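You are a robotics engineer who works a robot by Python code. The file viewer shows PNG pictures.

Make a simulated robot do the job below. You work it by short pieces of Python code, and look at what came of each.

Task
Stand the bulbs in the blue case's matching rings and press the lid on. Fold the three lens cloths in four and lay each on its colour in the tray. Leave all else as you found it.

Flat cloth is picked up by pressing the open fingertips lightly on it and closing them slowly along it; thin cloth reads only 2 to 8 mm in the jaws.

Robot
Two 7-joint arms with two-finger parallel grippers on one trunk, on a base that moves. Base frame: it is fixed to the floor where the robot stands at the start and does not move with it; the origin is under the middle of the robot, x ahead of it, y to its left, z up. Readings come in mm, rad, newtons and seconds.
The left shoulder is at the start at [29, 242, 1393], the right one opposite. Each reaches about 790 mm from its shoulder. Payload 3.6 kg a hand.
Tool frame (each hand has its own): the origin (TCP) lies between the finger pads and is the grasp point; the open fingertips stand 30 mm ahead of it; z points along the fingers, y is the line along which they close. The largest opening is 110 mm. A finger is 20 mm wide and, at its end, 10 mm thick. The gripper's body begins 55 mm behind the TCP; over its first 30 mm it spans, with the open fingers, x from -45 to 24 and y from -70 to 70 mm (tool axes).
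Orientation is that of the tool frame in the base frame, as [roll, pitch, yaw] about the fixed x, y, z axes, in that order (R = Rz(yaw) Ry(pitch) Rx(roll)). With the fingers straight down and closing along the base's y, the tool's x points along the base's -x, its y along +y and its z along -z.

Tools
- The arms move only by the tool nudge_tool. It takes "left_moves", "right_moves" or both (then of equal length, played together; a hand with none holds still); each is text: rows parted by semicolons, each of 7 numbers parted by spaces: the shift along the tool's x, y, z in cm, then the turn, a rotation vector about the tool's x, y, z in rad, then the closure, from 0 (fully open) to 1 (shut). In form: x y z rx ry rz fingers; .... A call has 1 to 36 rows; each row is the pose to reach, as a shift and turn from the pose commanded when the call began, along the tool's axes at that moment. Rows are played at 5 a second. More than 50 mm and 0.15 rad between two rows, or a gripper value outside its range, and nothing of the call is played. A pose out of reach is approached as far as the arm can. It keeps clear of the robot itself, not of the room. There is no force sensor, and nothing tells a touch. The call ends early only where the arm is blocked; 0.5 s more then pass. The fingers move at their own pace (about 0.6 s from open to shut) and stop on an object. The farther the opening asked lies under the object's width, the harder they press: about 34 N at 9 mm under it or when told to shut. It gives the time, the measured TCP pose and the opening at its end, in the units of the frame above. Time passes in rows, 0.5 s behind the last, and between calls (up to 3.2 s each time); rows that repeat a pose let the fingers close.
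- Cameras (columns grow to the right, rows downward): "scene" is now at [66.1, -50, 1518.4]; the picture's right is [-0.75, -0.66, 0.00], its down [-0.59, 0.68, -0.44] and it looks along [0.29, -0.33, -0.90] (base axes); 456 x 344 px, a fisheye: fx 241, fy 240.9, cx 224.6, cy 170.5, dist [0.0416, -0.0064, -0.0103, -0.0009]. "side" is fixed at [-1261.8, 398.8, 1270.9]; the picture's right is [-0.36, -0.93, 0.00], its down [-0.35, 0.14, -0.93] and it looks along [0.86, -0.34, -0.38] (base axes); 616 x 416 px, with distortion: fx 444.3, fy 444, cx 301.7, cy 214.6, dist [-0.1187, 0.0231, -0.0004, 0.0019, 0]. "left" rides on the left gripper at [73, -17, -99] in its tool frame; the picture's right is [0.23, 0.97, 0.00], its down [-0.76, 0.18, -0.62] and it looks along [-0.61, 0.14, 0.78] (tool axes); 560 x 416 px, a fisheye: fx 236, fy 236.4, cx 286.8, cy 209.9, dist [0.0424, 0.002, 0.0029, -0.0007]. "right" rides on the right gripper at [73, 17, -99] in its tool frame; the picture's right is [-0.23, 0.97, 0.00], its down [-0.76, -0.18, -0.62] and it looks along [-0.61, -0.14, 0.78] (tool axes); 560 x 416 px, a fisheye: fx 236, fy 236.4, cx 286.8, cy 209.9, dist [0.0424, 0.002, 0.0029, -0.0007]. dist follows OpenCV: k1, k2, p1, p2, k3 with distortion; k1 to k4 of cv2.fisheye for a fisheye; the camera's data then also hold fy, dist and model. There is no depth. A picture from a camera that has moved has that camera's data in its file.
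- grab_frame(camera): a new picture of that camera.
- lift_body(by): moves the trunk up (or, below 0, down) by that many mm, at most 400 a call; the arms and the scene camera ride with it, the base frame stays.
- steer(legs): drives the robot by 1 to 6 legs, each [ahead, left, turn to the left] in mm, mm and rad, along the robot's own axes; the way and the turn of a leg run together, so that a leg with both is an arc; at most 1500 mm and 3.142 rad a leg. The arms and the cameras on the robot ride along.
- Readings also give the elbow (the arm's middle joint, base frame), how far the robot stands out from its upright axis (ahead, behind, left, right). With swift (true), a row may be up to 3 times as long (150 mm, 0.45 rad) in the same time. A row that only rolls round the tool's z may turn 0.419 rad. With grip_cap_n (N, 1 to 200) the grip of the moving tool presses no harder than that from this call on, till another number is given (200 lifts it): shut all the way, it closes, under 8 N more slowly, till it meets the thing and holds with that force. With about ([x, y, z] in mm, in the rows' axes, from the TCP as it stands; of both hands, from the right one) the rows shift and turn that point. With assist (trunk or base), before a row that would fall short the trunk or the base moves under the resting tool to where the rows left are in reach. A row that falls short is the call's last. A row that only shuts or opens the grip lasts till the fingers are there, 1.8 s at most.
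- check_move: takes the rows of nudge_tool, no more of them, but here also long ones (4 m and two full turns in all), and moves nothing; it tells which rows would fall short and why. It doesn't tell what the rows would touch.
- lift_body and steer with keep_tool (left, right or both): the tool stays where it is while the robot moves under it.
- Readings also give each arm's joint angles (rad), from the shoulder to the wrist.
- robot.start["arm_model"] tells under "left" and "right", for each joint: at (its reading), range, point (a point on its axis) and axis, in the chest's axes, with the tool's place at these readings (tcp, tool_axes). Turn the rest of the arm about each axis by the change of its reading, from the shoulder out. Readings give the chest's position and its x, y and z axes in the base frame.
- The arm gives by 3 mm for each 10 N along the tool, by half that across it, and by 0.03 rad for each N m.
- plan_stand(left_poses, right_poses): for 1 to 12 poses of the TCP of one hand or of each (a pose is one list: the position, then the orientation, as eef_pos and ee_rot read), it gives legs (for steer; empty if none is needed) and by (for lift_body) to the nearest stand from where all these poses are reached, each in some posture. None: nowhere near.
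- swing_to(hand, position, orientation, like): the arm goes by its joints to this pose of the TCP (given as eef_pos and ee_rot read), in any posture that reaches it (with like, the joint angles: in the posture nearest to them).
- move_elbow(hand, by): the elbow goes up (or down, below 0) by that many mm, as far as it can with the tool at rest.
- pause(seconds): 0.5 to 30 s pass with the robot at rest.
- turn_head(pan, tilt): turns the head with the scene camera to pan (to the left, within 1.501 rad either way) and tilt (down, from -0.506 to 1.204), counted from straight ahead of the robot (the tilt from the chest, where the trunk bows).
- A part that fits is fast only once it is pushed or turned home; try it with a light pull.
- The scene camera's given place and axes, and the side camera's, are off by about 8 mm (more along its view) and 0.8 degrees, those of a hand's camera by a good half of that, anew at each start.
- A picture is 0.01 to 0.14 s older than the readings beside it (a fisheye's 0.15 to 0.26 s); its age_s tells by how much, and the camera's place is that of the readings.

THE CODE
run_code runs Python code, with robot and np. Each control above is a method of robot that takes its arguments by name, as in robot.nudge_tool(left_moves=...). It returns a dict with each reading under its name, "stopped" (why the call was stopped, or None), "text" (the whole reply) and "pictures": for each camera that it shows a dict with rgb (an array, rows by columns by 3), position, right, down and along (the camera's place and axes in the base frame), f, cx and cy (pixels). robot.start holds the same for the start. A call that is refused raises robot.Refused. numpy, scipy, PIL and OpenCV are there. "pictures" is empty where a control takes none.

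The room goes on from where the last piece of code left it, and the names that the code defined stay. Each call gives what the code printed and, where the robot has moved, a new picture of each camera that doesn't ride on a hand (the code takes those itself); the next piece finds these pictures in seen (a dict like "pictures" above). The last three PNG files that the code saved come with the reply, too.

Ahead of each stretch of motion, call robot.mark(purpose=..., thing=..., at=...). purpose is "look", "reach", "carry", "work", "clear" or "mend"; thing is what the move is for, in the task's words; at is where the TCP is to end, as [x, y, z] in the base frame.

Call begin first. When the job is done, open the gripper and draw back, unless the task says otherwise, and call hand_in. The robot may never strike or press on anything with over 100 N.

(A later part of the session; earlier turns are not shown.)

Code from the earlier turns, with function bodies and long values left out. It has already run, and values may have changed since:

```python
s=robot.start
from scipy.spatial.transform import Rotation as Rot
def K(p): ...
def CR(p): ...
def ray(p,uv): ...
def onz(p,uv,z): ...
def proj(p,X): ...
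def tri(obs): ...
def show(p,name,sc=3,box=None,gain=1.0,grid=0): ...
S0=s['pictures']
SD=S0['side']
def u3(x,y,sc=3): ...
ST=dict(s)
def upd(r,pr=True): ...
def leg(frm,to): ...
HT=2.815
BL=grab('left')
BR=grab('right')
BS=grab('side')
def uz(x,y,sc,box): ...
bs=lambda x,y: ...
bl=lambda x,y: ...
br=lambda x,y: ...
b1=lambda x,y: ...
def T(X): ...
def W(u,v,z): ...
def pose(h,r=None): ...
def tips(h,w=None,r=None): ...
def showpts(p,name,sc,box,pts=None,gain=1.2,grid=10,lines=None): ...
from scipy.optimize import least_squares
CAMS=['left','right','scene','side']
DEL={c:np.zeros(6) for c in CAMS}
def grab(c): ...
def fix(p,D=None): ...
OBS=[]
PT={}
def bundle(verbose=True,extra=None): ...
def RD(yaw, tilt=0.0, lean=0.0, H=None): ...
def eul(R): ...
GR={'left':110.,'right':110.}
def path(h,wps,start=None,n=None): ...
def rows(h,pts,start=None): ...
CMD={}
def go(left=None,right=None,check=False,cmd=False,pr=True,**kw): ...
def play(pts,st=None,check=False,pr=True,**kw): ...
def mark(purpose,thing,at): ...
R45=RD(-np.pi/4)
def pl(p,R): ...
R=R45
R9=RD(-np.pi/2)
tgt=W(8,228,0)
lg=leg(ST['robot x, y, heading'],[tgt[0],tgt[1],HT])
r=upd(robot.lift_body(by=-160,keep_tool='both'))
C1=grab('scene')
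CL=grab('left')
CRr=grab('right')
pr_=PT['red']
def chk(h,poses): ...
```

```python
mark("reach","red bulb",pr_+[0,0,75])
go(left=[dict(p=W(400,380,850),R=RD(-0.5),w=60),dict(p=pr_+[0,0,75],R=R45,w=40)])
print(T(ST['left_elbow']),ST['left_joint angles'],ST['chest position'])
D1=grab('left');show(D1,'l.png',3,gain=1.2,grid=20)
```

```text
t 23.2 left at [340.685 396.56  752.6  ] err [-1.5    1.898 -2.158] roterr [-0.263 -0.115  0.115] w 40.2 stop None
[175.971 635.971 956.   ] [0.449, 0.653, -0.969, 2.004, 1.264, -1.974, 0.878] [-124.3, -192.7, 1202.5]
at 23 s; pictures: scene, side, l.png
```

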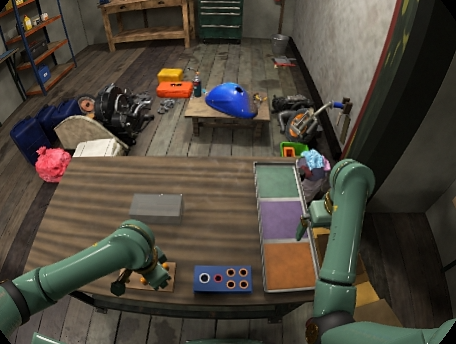

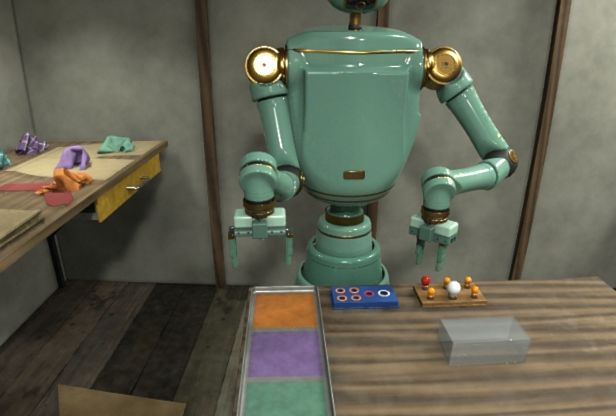

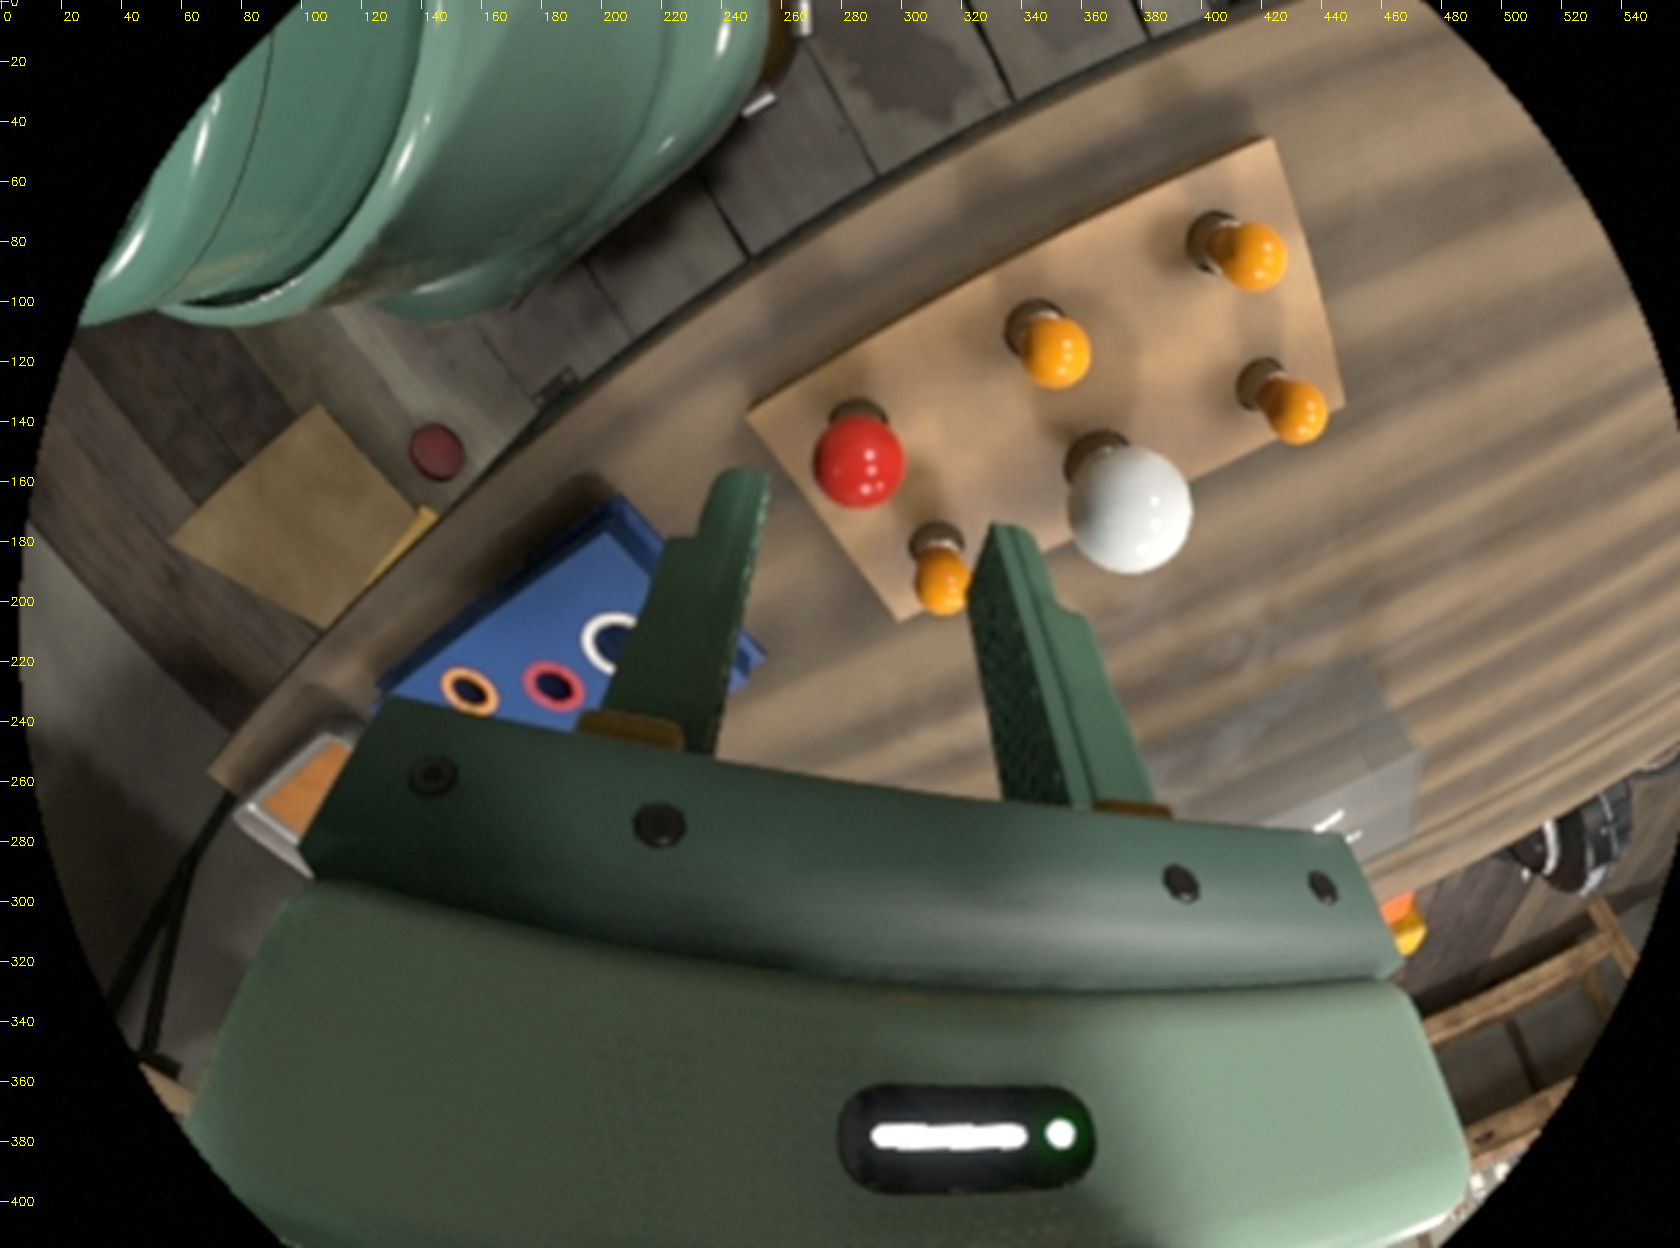

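```python
r=robot.grab_frame(camera='left'); print(r['text'][:400])
def add(p,sc,d,sig=0.4,box=(0,0)):
    for k,uv in d.items(): OBS.append((p,np.array(uz(uv[0],uv[1],sc,box)),k,sig))
add(D1,3,{'red':(859,462),'o_nm':(1055,353),'o_nl':(1253,257),'o_fr':(943,582),'white':(1130,510),'o_fl':(1297,412),'Rr':(553,686),'R_nl':(469,692)})
add(CL,2,{'o_fr':(787,27),'white':(871,69),'o_fl':(928,111),'o_nl':(953,50)})
add(CL,2,{'lid_nr':(671,244),'lid_nl':(876,322),'lid_fl':(822,411),'lid_fr':(626,356)},1.0)
add(CRr,2,{'R_nr':(888,61),'R_nl':(937,65),'R_fr':(889,123),'R_fl':(938,125),'Rr':(982,99)})
add(C1,3,{'Rw':(613,833),'Rr':(654,834),'R_fl':(692,817),'R_fr':(730,817),'R_nl':(693,853),'R_nr':(731,852)})
add(D1,3,{'B_nr':(747,413),'B_nl':(1272,138),'B_fl':(1345,405),'B_fr':(900,621)},0.6)
add(BL,2,{'B_nr':(560,10),'B_nl':(724,64),'B_fl':(694,142),'B_fr':(536,93)},0.6)
add(BS,7,{'B_nr':(652,177),'B_nl':(1075,163),'B_fl':(1169,281),'B_fr':(714,294)},0.6,(320,260))
add(BS,7,{'Ttop':(0,0)},1,(0,0)) if 0 else None
bundle()
def angr(p,c,e): 
    a=ray(p,[c,e]); return np.arccos(a[0]@a[1])
q=fix(D1)
for k,c,rad in [('red',(859,462),46),('o_nm',(1055,353),35.5),('white',(1130,510),63)]:
    print(k,2*np.sin(angr(q,u3(*c),u3(c[0]+rad,c[1])))*np.linalg.norm(PT[k]-q['position']))
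print('table',T(tri([(fix(D1),u3(208,772)),(fix(CRr),u3(436,19,2)),(fix(SD),u3(748,862))])[0]))
```

```text
taken
left [-0.7    0.379  2.696] [ 0.467 -0.543 -0.365]
right [ 3.466  0.821 -1.229] [-0.406 -0.126  0.048]
scene [-4.301 -1.427  0.851] [ 0.24   0.654 -0.097]
side [ -1.524  -2.893 -11.261] [-0.038 -0.101  0.518]
B_fl [411.893 534.518 654.006]
B_fr [410.444 365.556 655.833]
B_nl [323.389 536.328 652.268]
B_nr [322.115 365.359 652.158]
R_fl [382.776 201.36  659.59 ]
R_fr [382.363 165.241 659.787]
R_nl [346.565 200.612 660.218]
R_nr [346.668 165.34  660.246]
Rr [364.586 237.328 659.713]
Rw [365.258 276.461 659.637]
lid_fl [629.308 528.377 700.355]
lid_fr [626.211 359.683 700.607]
lid_nl [546.411 529.792 697.696]
lid_nr [544.294 361.09  701.196]
o_fl [392.551 507.613 674.59 ]
o_fr [391.111 390.848 675.154]
o_nl [344.119 508.052 674.839]
o_nm [343.918 449.532 674.973]
red [342.952 391.422 679.365]
white [391.779 449.309 683.367]
rms 0.7547061270868712
  big left Rr [1.083 0.017]
  big left o_fl [0.891 0.256]
red 24.233071415169135
o_nm 18.142200272491895
white 35.16499297559627
table [290.2   -73.706 644.457]
at 23 s; pictures: none, as the robot has not moved
```

```python
tl=tips('left')
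showpts(D1,'l.png',10,(220,120,400,215),np.r_[tl,[PT['red'],PT['white'],PT['o_fr']]],gain=1.8)
for o in OBS:
    if o[0]['cam']=='left':
        X=PT[o[2]] if isinstance(o[2],str) else o[2]
        print([n for n,pp in(('BL',BL),('CL',CL),('D1',D1)) if pp is o[0]],o[2] if isinstance(o[2],str) else 'tip',proj(fix(o[0]),X)[0]-o[1])
p,R=pose('left'); print(R.T@(D1['position']-p),R.T@CR(D1))
p,R=pose('left',CL['st']); print(R.T@(CL['position']-p),R.T@CR(CL))
```

```text
['BL'] red [-0.393 -0.084]
['BL'] o_nm [-0.099 -0.19 ]
['BL'] o_nl [-0.174 -0.094]
['BL'] o_fr [-0.34  -0.172]
['BL'] white [-0.024  0.33 ]
['BL'] o_fl [-0.177  0.013]
['BL'] Rw [0.046 0.136]
['BL'] Rr [-0.781  0.34 ]
['BL'] R_fl [-0.348 -0.097]
['BL'] R_fr [0.005 0.009]
['BL'] lid_fr [-1.156  0.205]
['BL'] lid_fl [-0.134  0.548]
['BL'] lid_nl [-0.136 -0.174]
['BL'] lid_nr [-0.955 -0.631]
['BL'] tip [-0.016 -1.013]
['BL'] tip [-0.633 -0.211]
['BL'] tip [ 0.653 -0.527]
['BL'] tip [-0.121  1.271]
['D1'] red [ 0.085 -0.159]
['D1'] o_nm [-0.104 -0.149]
['D1'] o_nl [-0.734 -0.199]
['D1'] o_fr [-0.    -0.093]
['D1'] white [-0.165  0.007]
['D1'] o_fl [-0.474 -0.029]
['D1'] Rr [1.083 0.017]
['D1'] R_nl [0.746 0.005]
['CL'] o_fr [0.45  0.111]
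['CL'] white [0.78  0.236]
['CL'] o_fl [0.891 0.256]
['CL'] o_nl [0.776 0.504]
['CL'] lid_nr [-0.015  0.986]
['CL'] lid_nl [0.242 0.61 ]
['CL'] lid_fl [0.543 0.717]
['CL'] lid_fr [0.758 0.388]
['D1'] B_nr [0.456 0.034]
['D1'] B_nl [-0.292 -0.006]
['D1'] B_fl [ 0.029 -0.121]
['D1'] B_fr [0.14  0.078]
['BL'] B_nr [-0.432 -0.999]
['BL'] B_nl [0.103 0.384]
['BL'] B_fl [-0.225  0.225]
['BL'] B_fr [-0.532 -0.817]
[  73.514  -17.351 -100.628] [[ 0.226 -0.763 -0.606]
 [ 0.974  0.176  0.141]
 [-0.001 -0.622  0.783]]
[ 75.405 -17.861 -99.171] [[ 0.226 -0.763 -0.605]
 [ 0.974  0.176  0.142]
 [-0.002 -0.622  0.783]]
at 23 s; pictures: l.png
```

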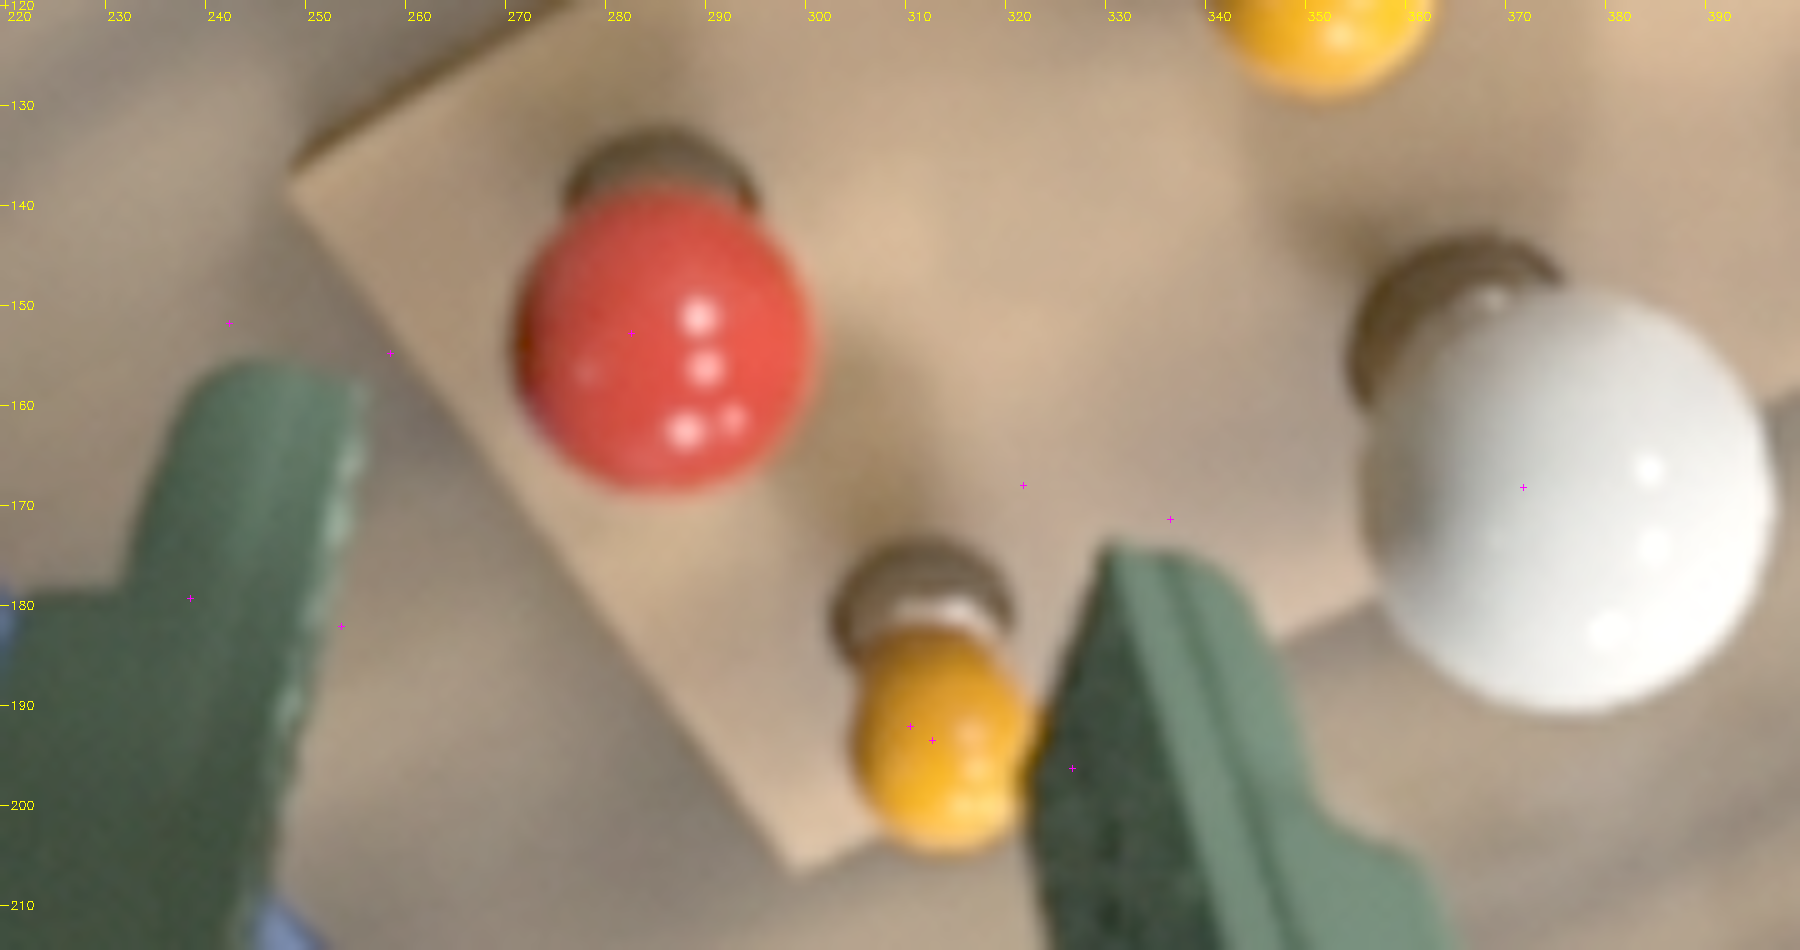

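```python
MOUNT={}
for h in('left','right'):
    p,R=pose(h,s); MOUNT[h]=(R.T@(S0[h]['position']-p),R.T@CR(S0[h])); print(MOUNT[h])
def campose(pic):
    t,Rm=MOUNT[pic['cam']]; R=CR(pic)@Rm.T; u_,_,vt=np.linalg.svd(R); R=u_@vt
    return np.asarray(pic['position'])-R@t,R
D2=grab('left'); print(T(campose(D2)[0]),T(campose(D1)[0]),T(CMD['left'][0]))
print(T(campose(CL)[0]),T(campose(BL)[0]),T(pose('left',CL['st'])[0]))
def tipsp(pic,w):
    p,R=campose(pic); L=np.array([[x,sg*(w/2+t),30] for sg in(-1,1) for x in (10,-10) for t in (0,10)]); return p+L@R.T
showpts(fix(D2),'l.png',10,(220,120,400,215),np.r_[tipsp(D2,40.2),[PT['red'],PT['white'],PT['o_fr']]],gain=1.8)
show(D2,'l2.png',3,gain=1.2,grid=20)
```

```text
(array([ 73.836, -18.362, -98.789]), array([[ 0.227, -0.762, -0.606],
       [ 0.974,  0.177,  0.142],
       [-0.   , -0.622,  0.783]]))
(array([ 72.49 ,  17.356, -96.89 ]), array([[-0.226, -0.761, -0.608],
       [ 0.974, -0.176, -0.142],
       [ 0.   , -0.625,  0.781]]))
[341.602 396.988 754.453] [341.602 396.988 754.453] [342.185 394.661 754.758]
[549.532 306.918 882.809] [ 478.391  433.139 1072.119] [551.226 306.441 882.5  ]
at 23 s; pictures: l.png, l2.png
```

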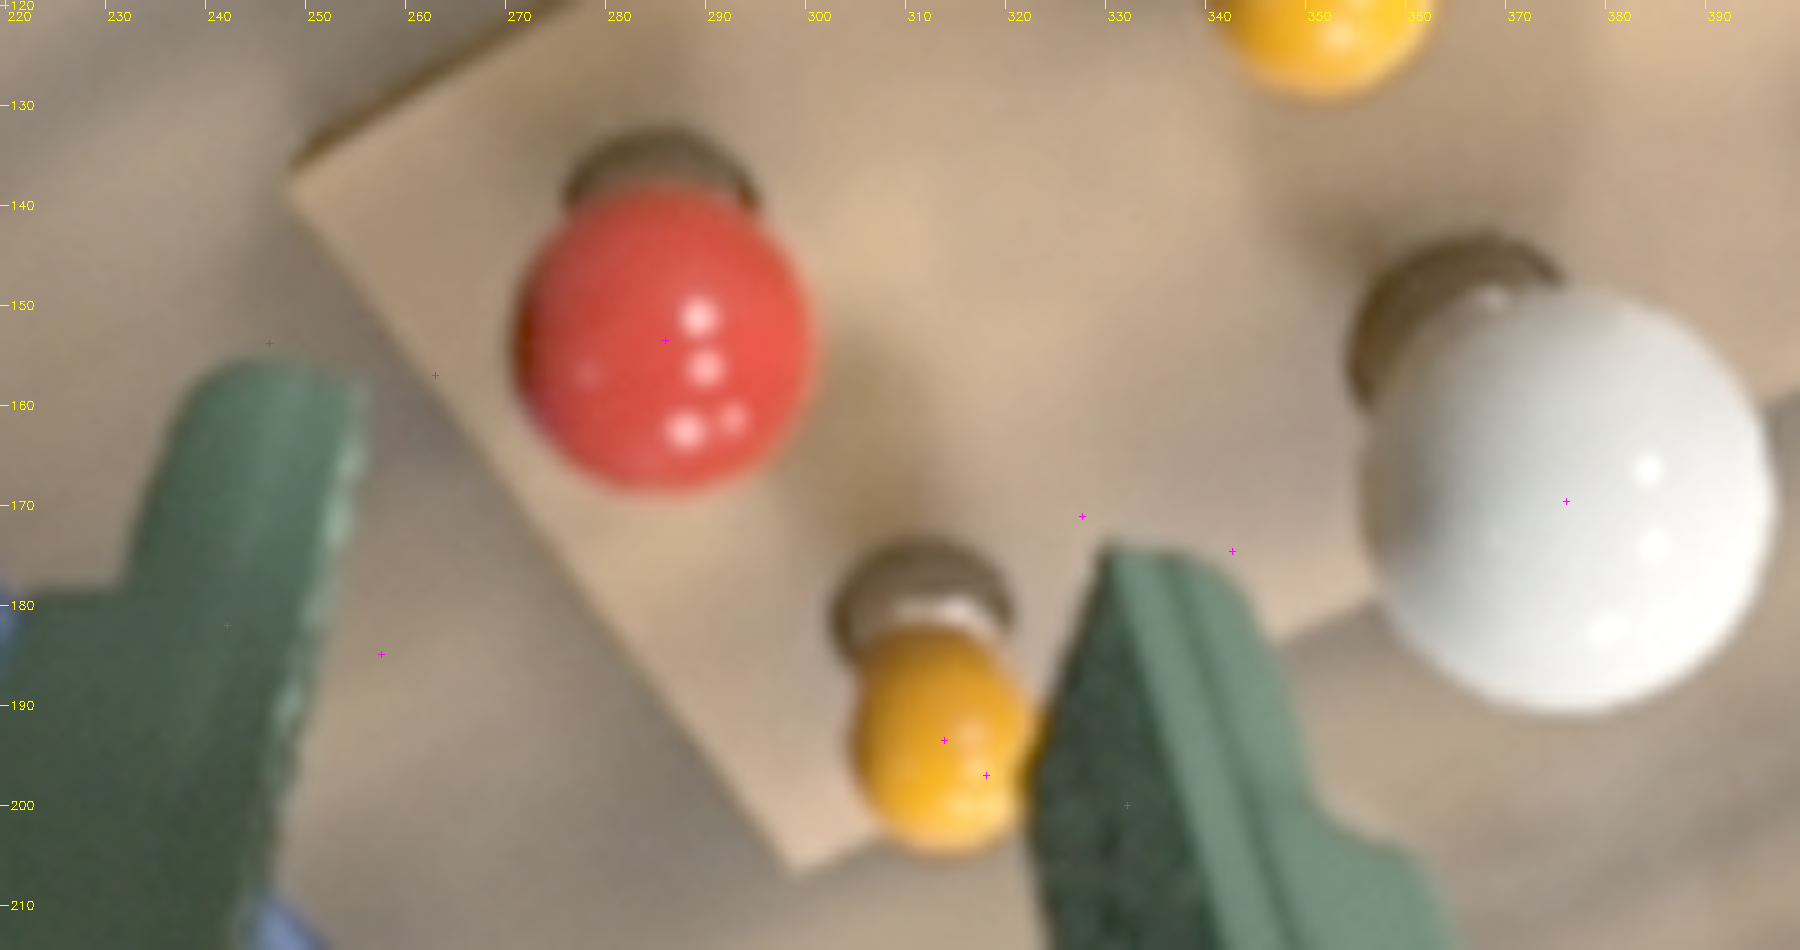

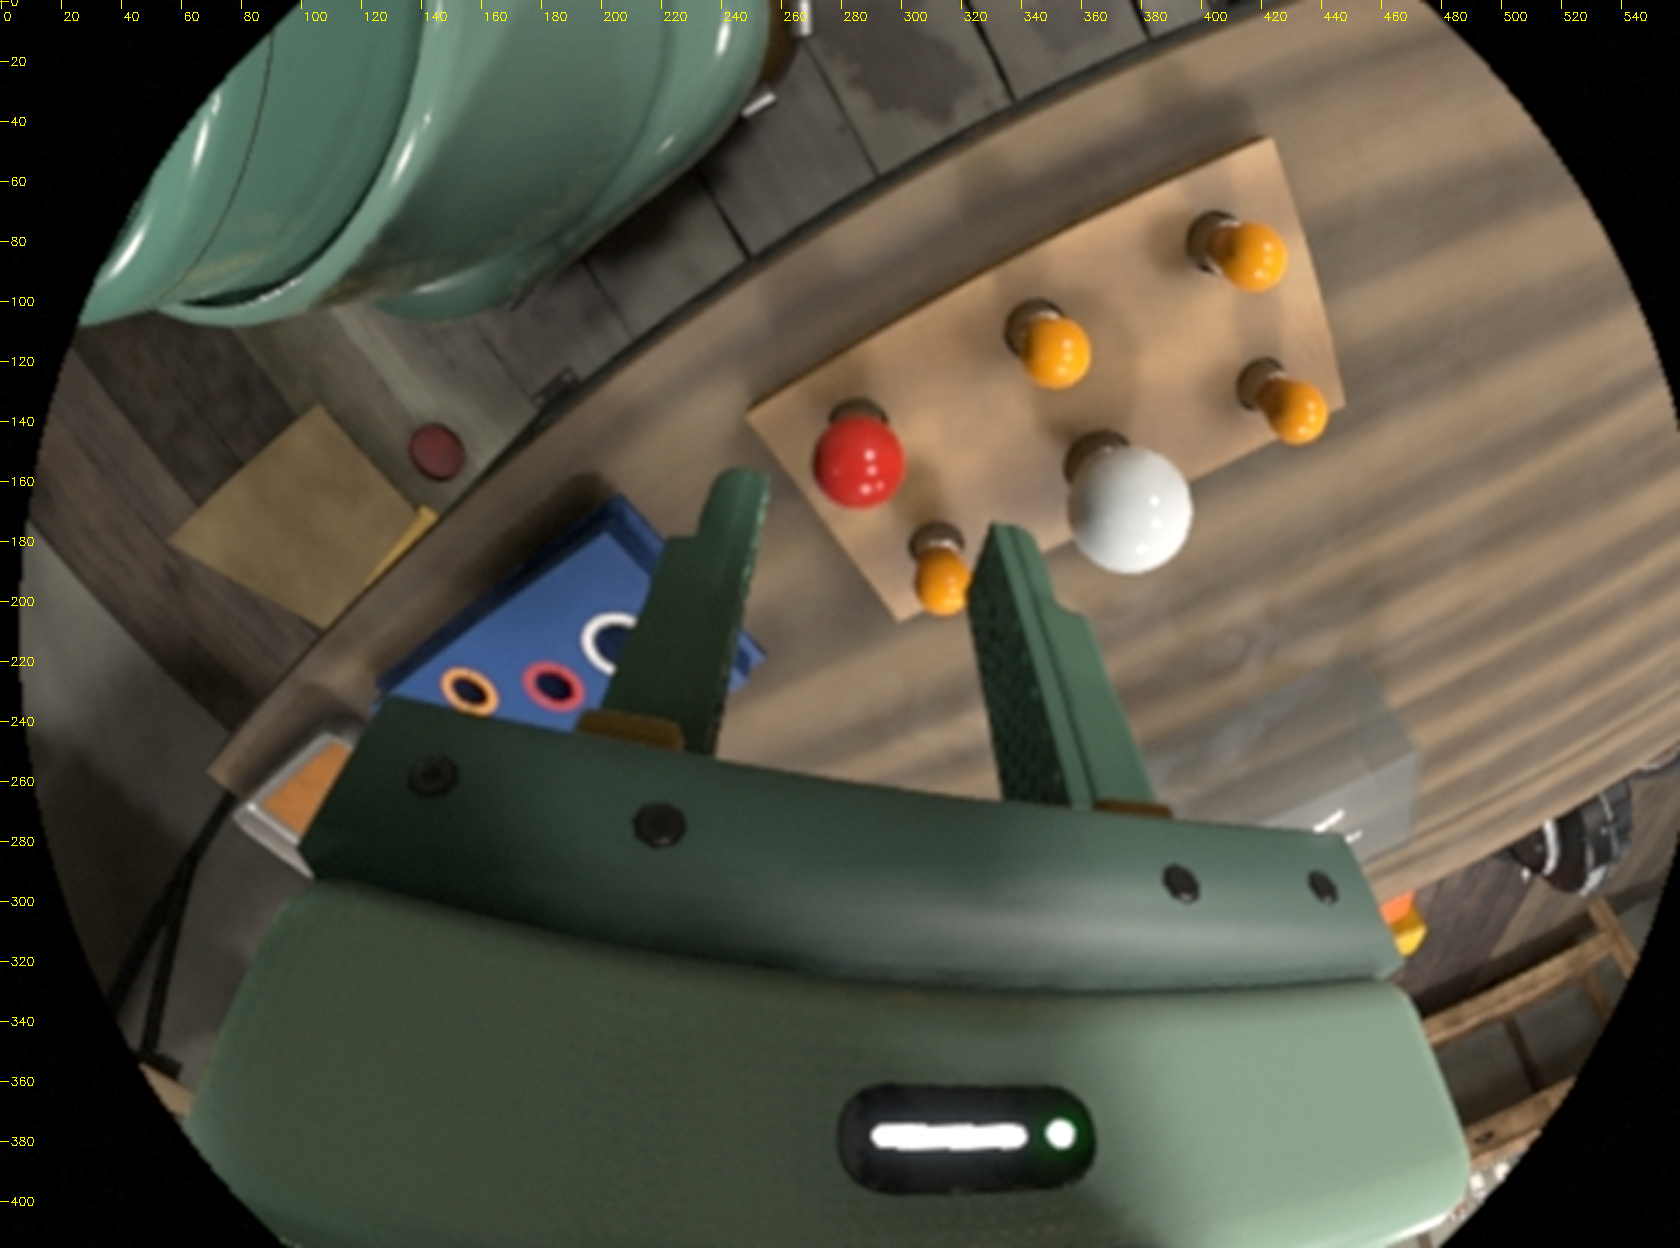

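```python
az=np.radians(13.06);pt=np.radians(38.46)
for h,sg in(('left',1),('right',-1)):
    rt=np.array([sg*np.sin(az),np.cos(az),0]); al=np.array([-np.cos(az)*np.sin(pt),sg*np.sin(az)*np.sin(pt),np.cos(pt)]); dn=np.cross(al,rt)
    MOUNT[h]=(np.array([73.06,-sg*16.95,-99.]),np.array([rt,dn,al]).T); print(MOUNT[h][1])
def toolcam(pic):
    q=dict(pic); t,Rm=MOUNT[pic['cam']]; q['position']=t; q['right'],q['down'],q['along']=Rm.T; q['tool']=True; q.pop('d',None); return q
TL,TR=toolcam(BL),toolcam(BR)
OBS=[o for o in OBS if isinstance(o[2],str) or o[0]['cam']=='side']
Lt=[np.array([x,sg*55.,30]) for sg in(-1,1) for x in(10,-10)]
for X,uv in zip(Lt,[(203,148.3),(202.5,176),(375,184.3),(363.7,206.3)]): OBS.append((TL,np.array(uv),X,0.7))
for X,uv in zip(Lt,[(198.6,181),(210.6,203),(366.8,144.3),(369,172)]): OBS.append((TR,np.array(uv),X,0.7))
def fix(p,D=None,dd=None):
    d=(D or DEL)[p['cam']].copy(); R=CR(p); q=dict(p)
    if dd is None: dd=p.get('d')
    if dd is not None: d=d+dd
    u_,_,vt=np.linalg.svd(R); R=u_@vt
    q['position']=np.asarray(p['position'])+R@d[:3]; R2=R@Rot.from_rotvec(d[3:]).as_matrix()
    q['right'],q['down'],q['along']=R2.T; return q
def bundle(verbose=True,sp=0.7,sr=0.0015,extra=None):
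    names=sorted({o[2] for o in OBS if isinstance(o[2],str)})
    pics={}
    for i,o in enumerate(OBS): pics.setdefault(id(o[0]),[]).append(i)
    PL=[OBS[idx[0]][0] for idx in pics.values()]; IDX=list(pics.values())
    free=[k for k,p in enumerate(PL) if not p.get('tool') and p['cam']!='side']
    x0=[np.concatenate([DEL[c] for c in CAMS])]
    for n in names:
        x0.append(PT[n] if n in PT else tri([(fix(o[0]),o[1]) for o in OBS if isinstance(o[2],str) and o[2]==n])[0])
    x0.append(np.concatenate([PL[k].get('d',np.zeros(6)) for k in free])); x0=np.concatenate(x0); o3=24+3*len(names)
    UV=np.array([o[1] for o in OBS]);SG=np.array([o[3] for o in OBS])
    def res(x):
        D={c:x[6*i:6*i+6] for i,c in enumerate(CAMS)}; P={n:x[24+3*i:27+3*i] for i,n in enumerate(names)}
        dd={k:x[o3+6*j:o3+6*j+6] for j,k in enumerate(free)}
        out=np.zeros((len(OBS),2))
        for k,idx in enumerate(IDX):
            q=fix(PL[k],D,dd.get(k,np.zeros(6)))
            X=np.array([P[OBS[i][2]] if isinstance(OBS[i][2],str) else OBS[i][2] for i in idx])
            out[idx]=(proj(q,X)-UV[idx])/SG[idx,None]
        pr=[]
        for c in CAMS:
            k=0.55 if c in('left','right') else 1
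            pr+=list(D[c][:3]/(k*np.array([5,5,8])))+list(D[c][3:]/(k*0.009))
        return np.r_[out.ravel(),pr,x[o3:]/np.tile([sp]*3+[sr]*3,len(free)),extra(P) if extra else []]
    sol=least_squares(res,x0,x_scale=np.r_[np.tile([1,1,1,.002,.002,.002],4),np.ones(3*len(names)),np.tile([1,1,1,.002,.002,.002],len(free))],loss='soft_l1',f_scale=2)
    x=sol.x
    for i,c in enumerate(CAMS): DEL[c]=x[6*i:6*i+6]
    for i,n in enumerate(names): PT[n]=x[24+3*i:27+3*i]
    for j,k in enumerate(free): PL[k]['d']=x[o3+6*j:o3+6*j+6]
    if verbose:
        for c in CAMS: print(c,DEL[c][:3],np.degrees(DEL[c][3:]))
        for k in free: print('  pic',PL[k]['cam'],PL[k]['d'][:3],np.degrees(PL[k]['d'][3:]))
        for n in names: print(n,T(PT[n]))
        e=sol.fun[:2*len(OBS)].reshape(-1,2); print('rms',np.sqrt((e**2).mean()))
        for o,ee in zip(OBS,e):
            if np.abs(ee).max()>2.2: print('  big',o[0]['cam'],o[2],ee*o[3])
bundle()
p,R=campose(D1); print('tcp',T(p),'red in tool',R.T@(PT['red']-p))
q=fix(TL)
for uv in [(255.7,157.5),(330.5,173.5)]: print(onz(q,[uv],30))
```

```text
[[ 0.226 -0.763 -0.606]
 [ 0.974  0.177  0.141]
 [ 0.    -0.622  0.783]]
[[-0.226 -0.763 -0.606]
 [ 0.974 -0.177 -0.141]
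 [ 0.    -0.622  0.783]]
left [-1.455 -1.359  1.735] [ 0.32  -0.136 -0.11 ]
right [ 2.38   0.431 -0.833] [-0.06   0.101  0.264]
scene [-0.967 -1.584  0.971] [0.106 0.332 0.131]
side [-0.46  -2.67  -8.957] [-0.043 -0.098  0.258]
  pic left [-0.708  0.106 -0.549] [ 0.032 -0.107 -0.038]
  pic right [0.042 0.335 0.236] [-0.041 -0.02   0.023]
  pic scene [ 0.207 -0.154  0.03 ] [ 0.026  0.053 -0.006]
  pic left [ 0.039 -0.599  0.48 ] [ 0.016  0.04  -0.033]
  pic left [ 0.619  0.53  -0.274] [-0.019  0.051  0.044]
  pic right [ 0.158 -0.266 -0.5  ] [ 0.037  0.035 -0.01 ]
  pic scene [-0.227  0.123 -0.023] [-0.023 -0.043  0.01 ]
B_fl [410.164 536.    655.345]
B_fr [408.912 367.69  656.265]
B_nl [321.928 537.434 653.623]
B_nr [320.92  367.515 652.548]
R_fl [380.922 203.353 659.383]
R_fr [380.5   167.206 659.222]
R_nl [344.923 203.119 659.401]
R_nr [344.634 167.354 659.768]
Rr [362.885 239.691 659.393]
Rw [363.621 278.318 659.778]
lid_fl [627.561 530.044 702.377]
lid_fr [624.491 361.71  701.542]
lid_nl [544.696 531.392 699.834]
lid_nr [542.635 362.991 701.907]
o_fl [390.813 509.23  675.981]
o_fr [389.411 392.917 675.842]
o_nl [342.405 509.389 676.604]
o_nm [342.265 451.075 676.068]
red [341.416 393.323 679.871]
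white [390.008 451.074 684.378]
rms 0.5283455930945368
tcp [340.159 396.627 754.268] red in tool [-3.053 -1.854 74.396]
[[  9.787 -23.059  30.   ]]
[[ 9.643 23.611 30.   ]]
at 23 s; pictures: none, as the robot has not moved
```

```python
def path(h,wps,start=None,n=None):
    p0,R0=start if start is not None else pose(h)
    P=[p0];Rs=[R0];Ws=[GR[h]];Tm=[0.]
    for q in wps:
        p=np.asarray(q.get('p',P[-1]),float);R=q.get('R',Rs[-1]);w=q.get('w',Ws[-1])
        ang=np.linalg.norm(Rot.from_matrix(Rs[-1].T@R).as_rotvec())
        dt=max(np.linalg.norm(p-P[-1])/q.get('v',40.),ang/q.get('om',0.12),q.get('t',0.3))
        P.append(p);Rs.append(R);Ws.append(w);Tm.append(Tm[-1]+dt)
    P=np.array(P);Tm=np.array(Tm)
    rv=np.array([Rot.from_matrix(R0.T@R).as_rotvec() for R in Rs])
    Y=np.c_[P,rv]
    sm=wps[0].get('sm',1.6)
    tot=Tm[-1]+sm; N=n or max(1,int(np.ceil(tot-1e-6)))
    out=[]
    for i in range(1,N+1):
        t=i*tot/N; ts=np.linspace(t-sm,t,21)
        y=np.array([np.interp(ts,Tm,Y[:,j]).mean() for j in range(6)])
        if i==N: y=Y[-1]
        k=int(np.clip(np.searchsorted(Tm,t-sm,side='left'),1,len(Tm)-1))
        out.append((y[:3],R0@Rot.from_rotvec(y[3:6]).as_matrix(),Ws[k] if i<N else Ws[-1]))
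    return out
def go(left=None,right=None,check=False,pr=True,**kw):
    W_={h:w for h,w in(('left',left),('right',right)) if w}
    st={h:CMD[h] for h in W_}
    N=max(len(path(h,w,st[h])) for h,w in W_.items())
    pts={h:path(h,w,st[h],N) for h,w in W_.items()}
    return play(pts,st,check,pr,**kw)
def sync(h,pic=None):
    p,R=pose(h)
    if pic is not None:
        p2,R2=campose(pic); p=(p+p2)/2; R=Rot.from_matrix([R,R2]).mean().as_matrix()
    CMD[h]=(p,R)
def grip(h,w,n=1,**kw):
    return play({h:[(CMD[h][0],CMD[h][1],w)]*n},{h:CMD[h]},**kw)
sync('left',D1); sync('right',CRr)
tg=PT['red']+[0,0,24]
mark("reach","red bulb",tg)
go(left=[dict(p=tg+[0,0,25],R=R45,v=25),dict(p=tg,v=14)])
E1=grab('left'); p,R=campose(E1); print(T(p-CMD['left'][0]),np.degrees(Rot.from_matrix(R45.T@R).as_rotvec()))
showpts(fix(E1),'l.png',6,(170,90,420,260),np.r_[tipsp(E1,40.2),[PT['red'],PT['white'],PT['o_fr'],PT['o_nm']]],gain=1.5)
```

```text
t 24.7 left at [342.385 391.54  705.7  ] err [ 0.969 -1.783  1.829] roterr [-0.149  0.172  0.058] w 40.2 stop None
[ 1.387 -0.844  2.857] [-0.216  0.029  0.068]
at 25 s; pictures: scene, side, l.png
```

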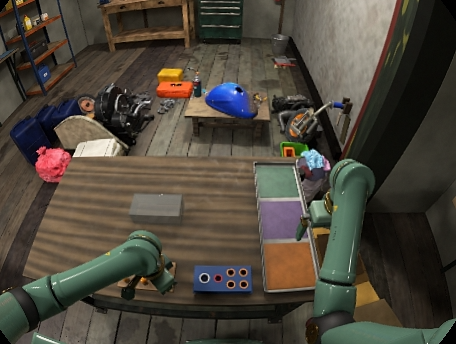

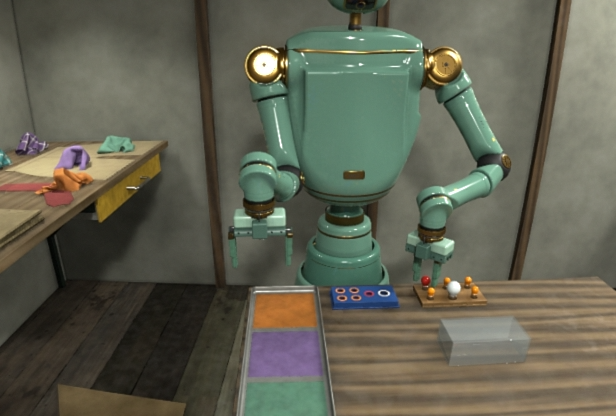

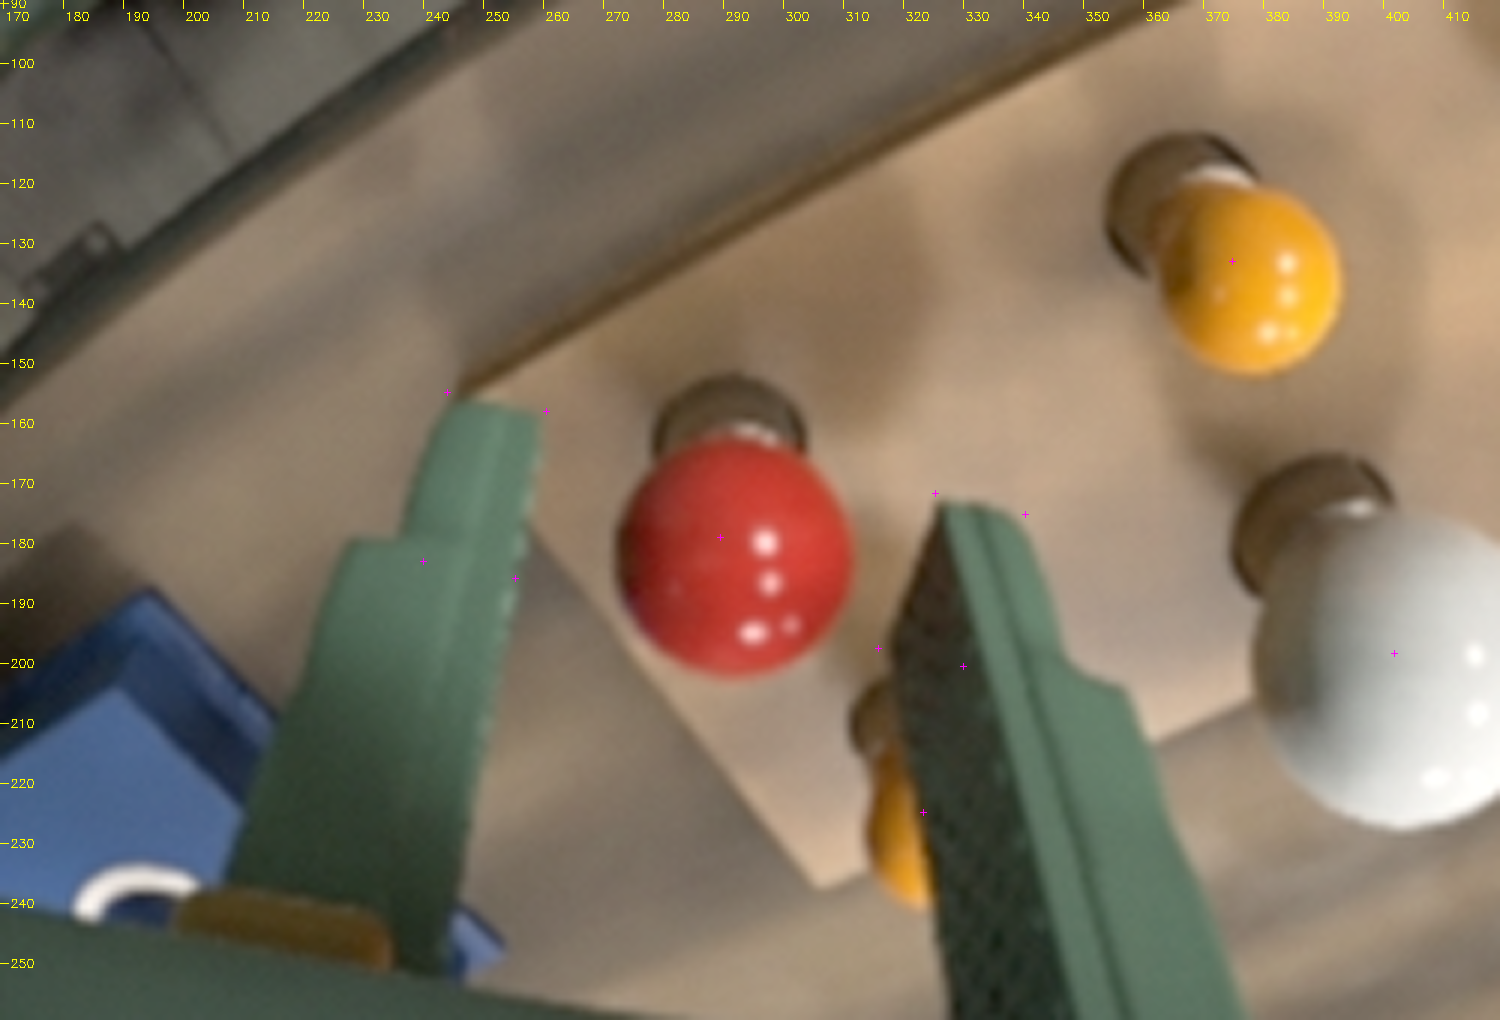

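```python
from scipy.ndimage import map_coordinates, gaussian_filter
def edgepts(pic,c,r0,dr=4,n=48):
    im=pic['rgb'].astype(float); out=[]
    rs=np.arange(r0-dr,r0+dr,0.1)
    for a in np.linspace(0,2*np.pi,n,endpoint=False):
        xs=c[0]+rs*np.cos(a);ys=c[1]+rs*np.sin(a)
        pr=np.array([map_coordinates(im[...,k],[ys,xs],order=3,mode='nearest') for k in range(3)])
        g=np.linalg.norm(np.gradient(pr,axis=1),axis=0); i=np.argmax(g)
        if 3<i<len(rs)-4: out.append((xs[i],ys[i]))
    return np.array(out)
def sphere(q,c,r0,dr=4):
    for it in range(2):
        e=edgepts(q,c,r0,dr); d=ray(q,e)
        def f(x): return (np.arccos(np.clip(d@ray(q,[x[:2]])[0],-1,1))-x[2])*q['f']
        so=least_squares(f,[c[0],c[1],r0/q['f']],loss='cauchy',f_scale=0.3); c=so.x[:2]; r0=so.x[2]*q['f']; dr=2.5
    return c,so.x[2],float(np.mean(np.abs(so.fun)<0.5))
q=fix(toolcam(E1))
for pic,c,r0,k in [(D1,(286,153.7),15,'red'),(E1,(291.7,182.2),19.7,'red'),(D1,(351.3,117.3),11.7,'o_nm'),(E1,(377.5,136.3),15,'o_nm'),(D1,(376.3,169.7),21,'white')]:
    q=fix(toolcam(pic)); c,a,gd=sphere(q,c,r0); D_={'red':24,'o_nm':18,'white':35}[k]
    print(k,c,a*236,gd,q['position']+ray(q,[c])[0]*D_/2/np.sin(a))
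q=fix(toolcam(E1)); print(onz(q,[(291.7,182.2)],24),onz(q,[(291.7,182.2)],22))
for uv in [(259.7,158.3),(326.5,173)]: print(onz(q,[uv],30))
```

```text
red [285.584 153.781] 15.186581254444052 0.7916666666666666 [-3.201 -2.259 72.91 ]
red [291.673 182.135] 19.941792933687875 0.7954545454545454 [ 1.12   0.87  24.529]
o_nm [351.174 117.027] 11.34409514397157 0.7804878048780488 [37.109 39.376 77.794]
o_nm [377.809 136.298] 14.613539659725516 0.7674418604651163 [40.476 43.442 30.846]
white [375.799 169.493] 20.332233616738492 0.9111111111111111 [ 2.874 73.299 70.781]
[[ 1.392  0.813 24.   ]] [[ 2.573  0.496 22.   ]]
[[  9.769 -20.638  30.   ]]
[[ 9.364 21.065 30.   ]]
at 25 s; pictures: none, as the robot has not moved
```

```python
p0=CMD['left'][0]+R45@np.array([1.1,.85,0])
play({'left':[(p0,R45,40),(p0,R45,0),(p0,R45,0)]},{'left':CMD['left']},grip_cap_n=8)
if 20<ST['left_grip_width']<26:
    hv=PT['Rr']+[0,0,0]; hv[2]=p0[2]+32
    mark("carry","red bulb",hv)
    go(left=[dict(p=p0+[0,0,25],v=15),dict(p=p0+[0,0,55],v=25),dict(p=hv+[0,0,23],v=38),dict(p=hv,v=15),dict(t=1)])
    E2=grab('left')
    showpts(fix(E2),'l.png',6,(170,80,420,260),[PT[k] for k in('Rr','Rw','R_nl','R_nr','R_fl','R_fr')],gain=1.5)
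    show(seen['side'] if 0 else grab('side'),'sd.png',8,box=(320,230,500,320),grid=10)
```

```text
t 26.6 left at [342.06  393.435 705.6  ] err [ 0.82  -1.266  1.729] roterr [-0.034  0.286  0.058] w 23.2 stop None
t 29.1 left at [366.064 236.227 736.9  ] err [ 3.179 -3.465  1.029] roterr [0.034 0.287 0.115] w 23.2 stop None
at 29 s; pictures: scene, side, l.png, sd.png
```

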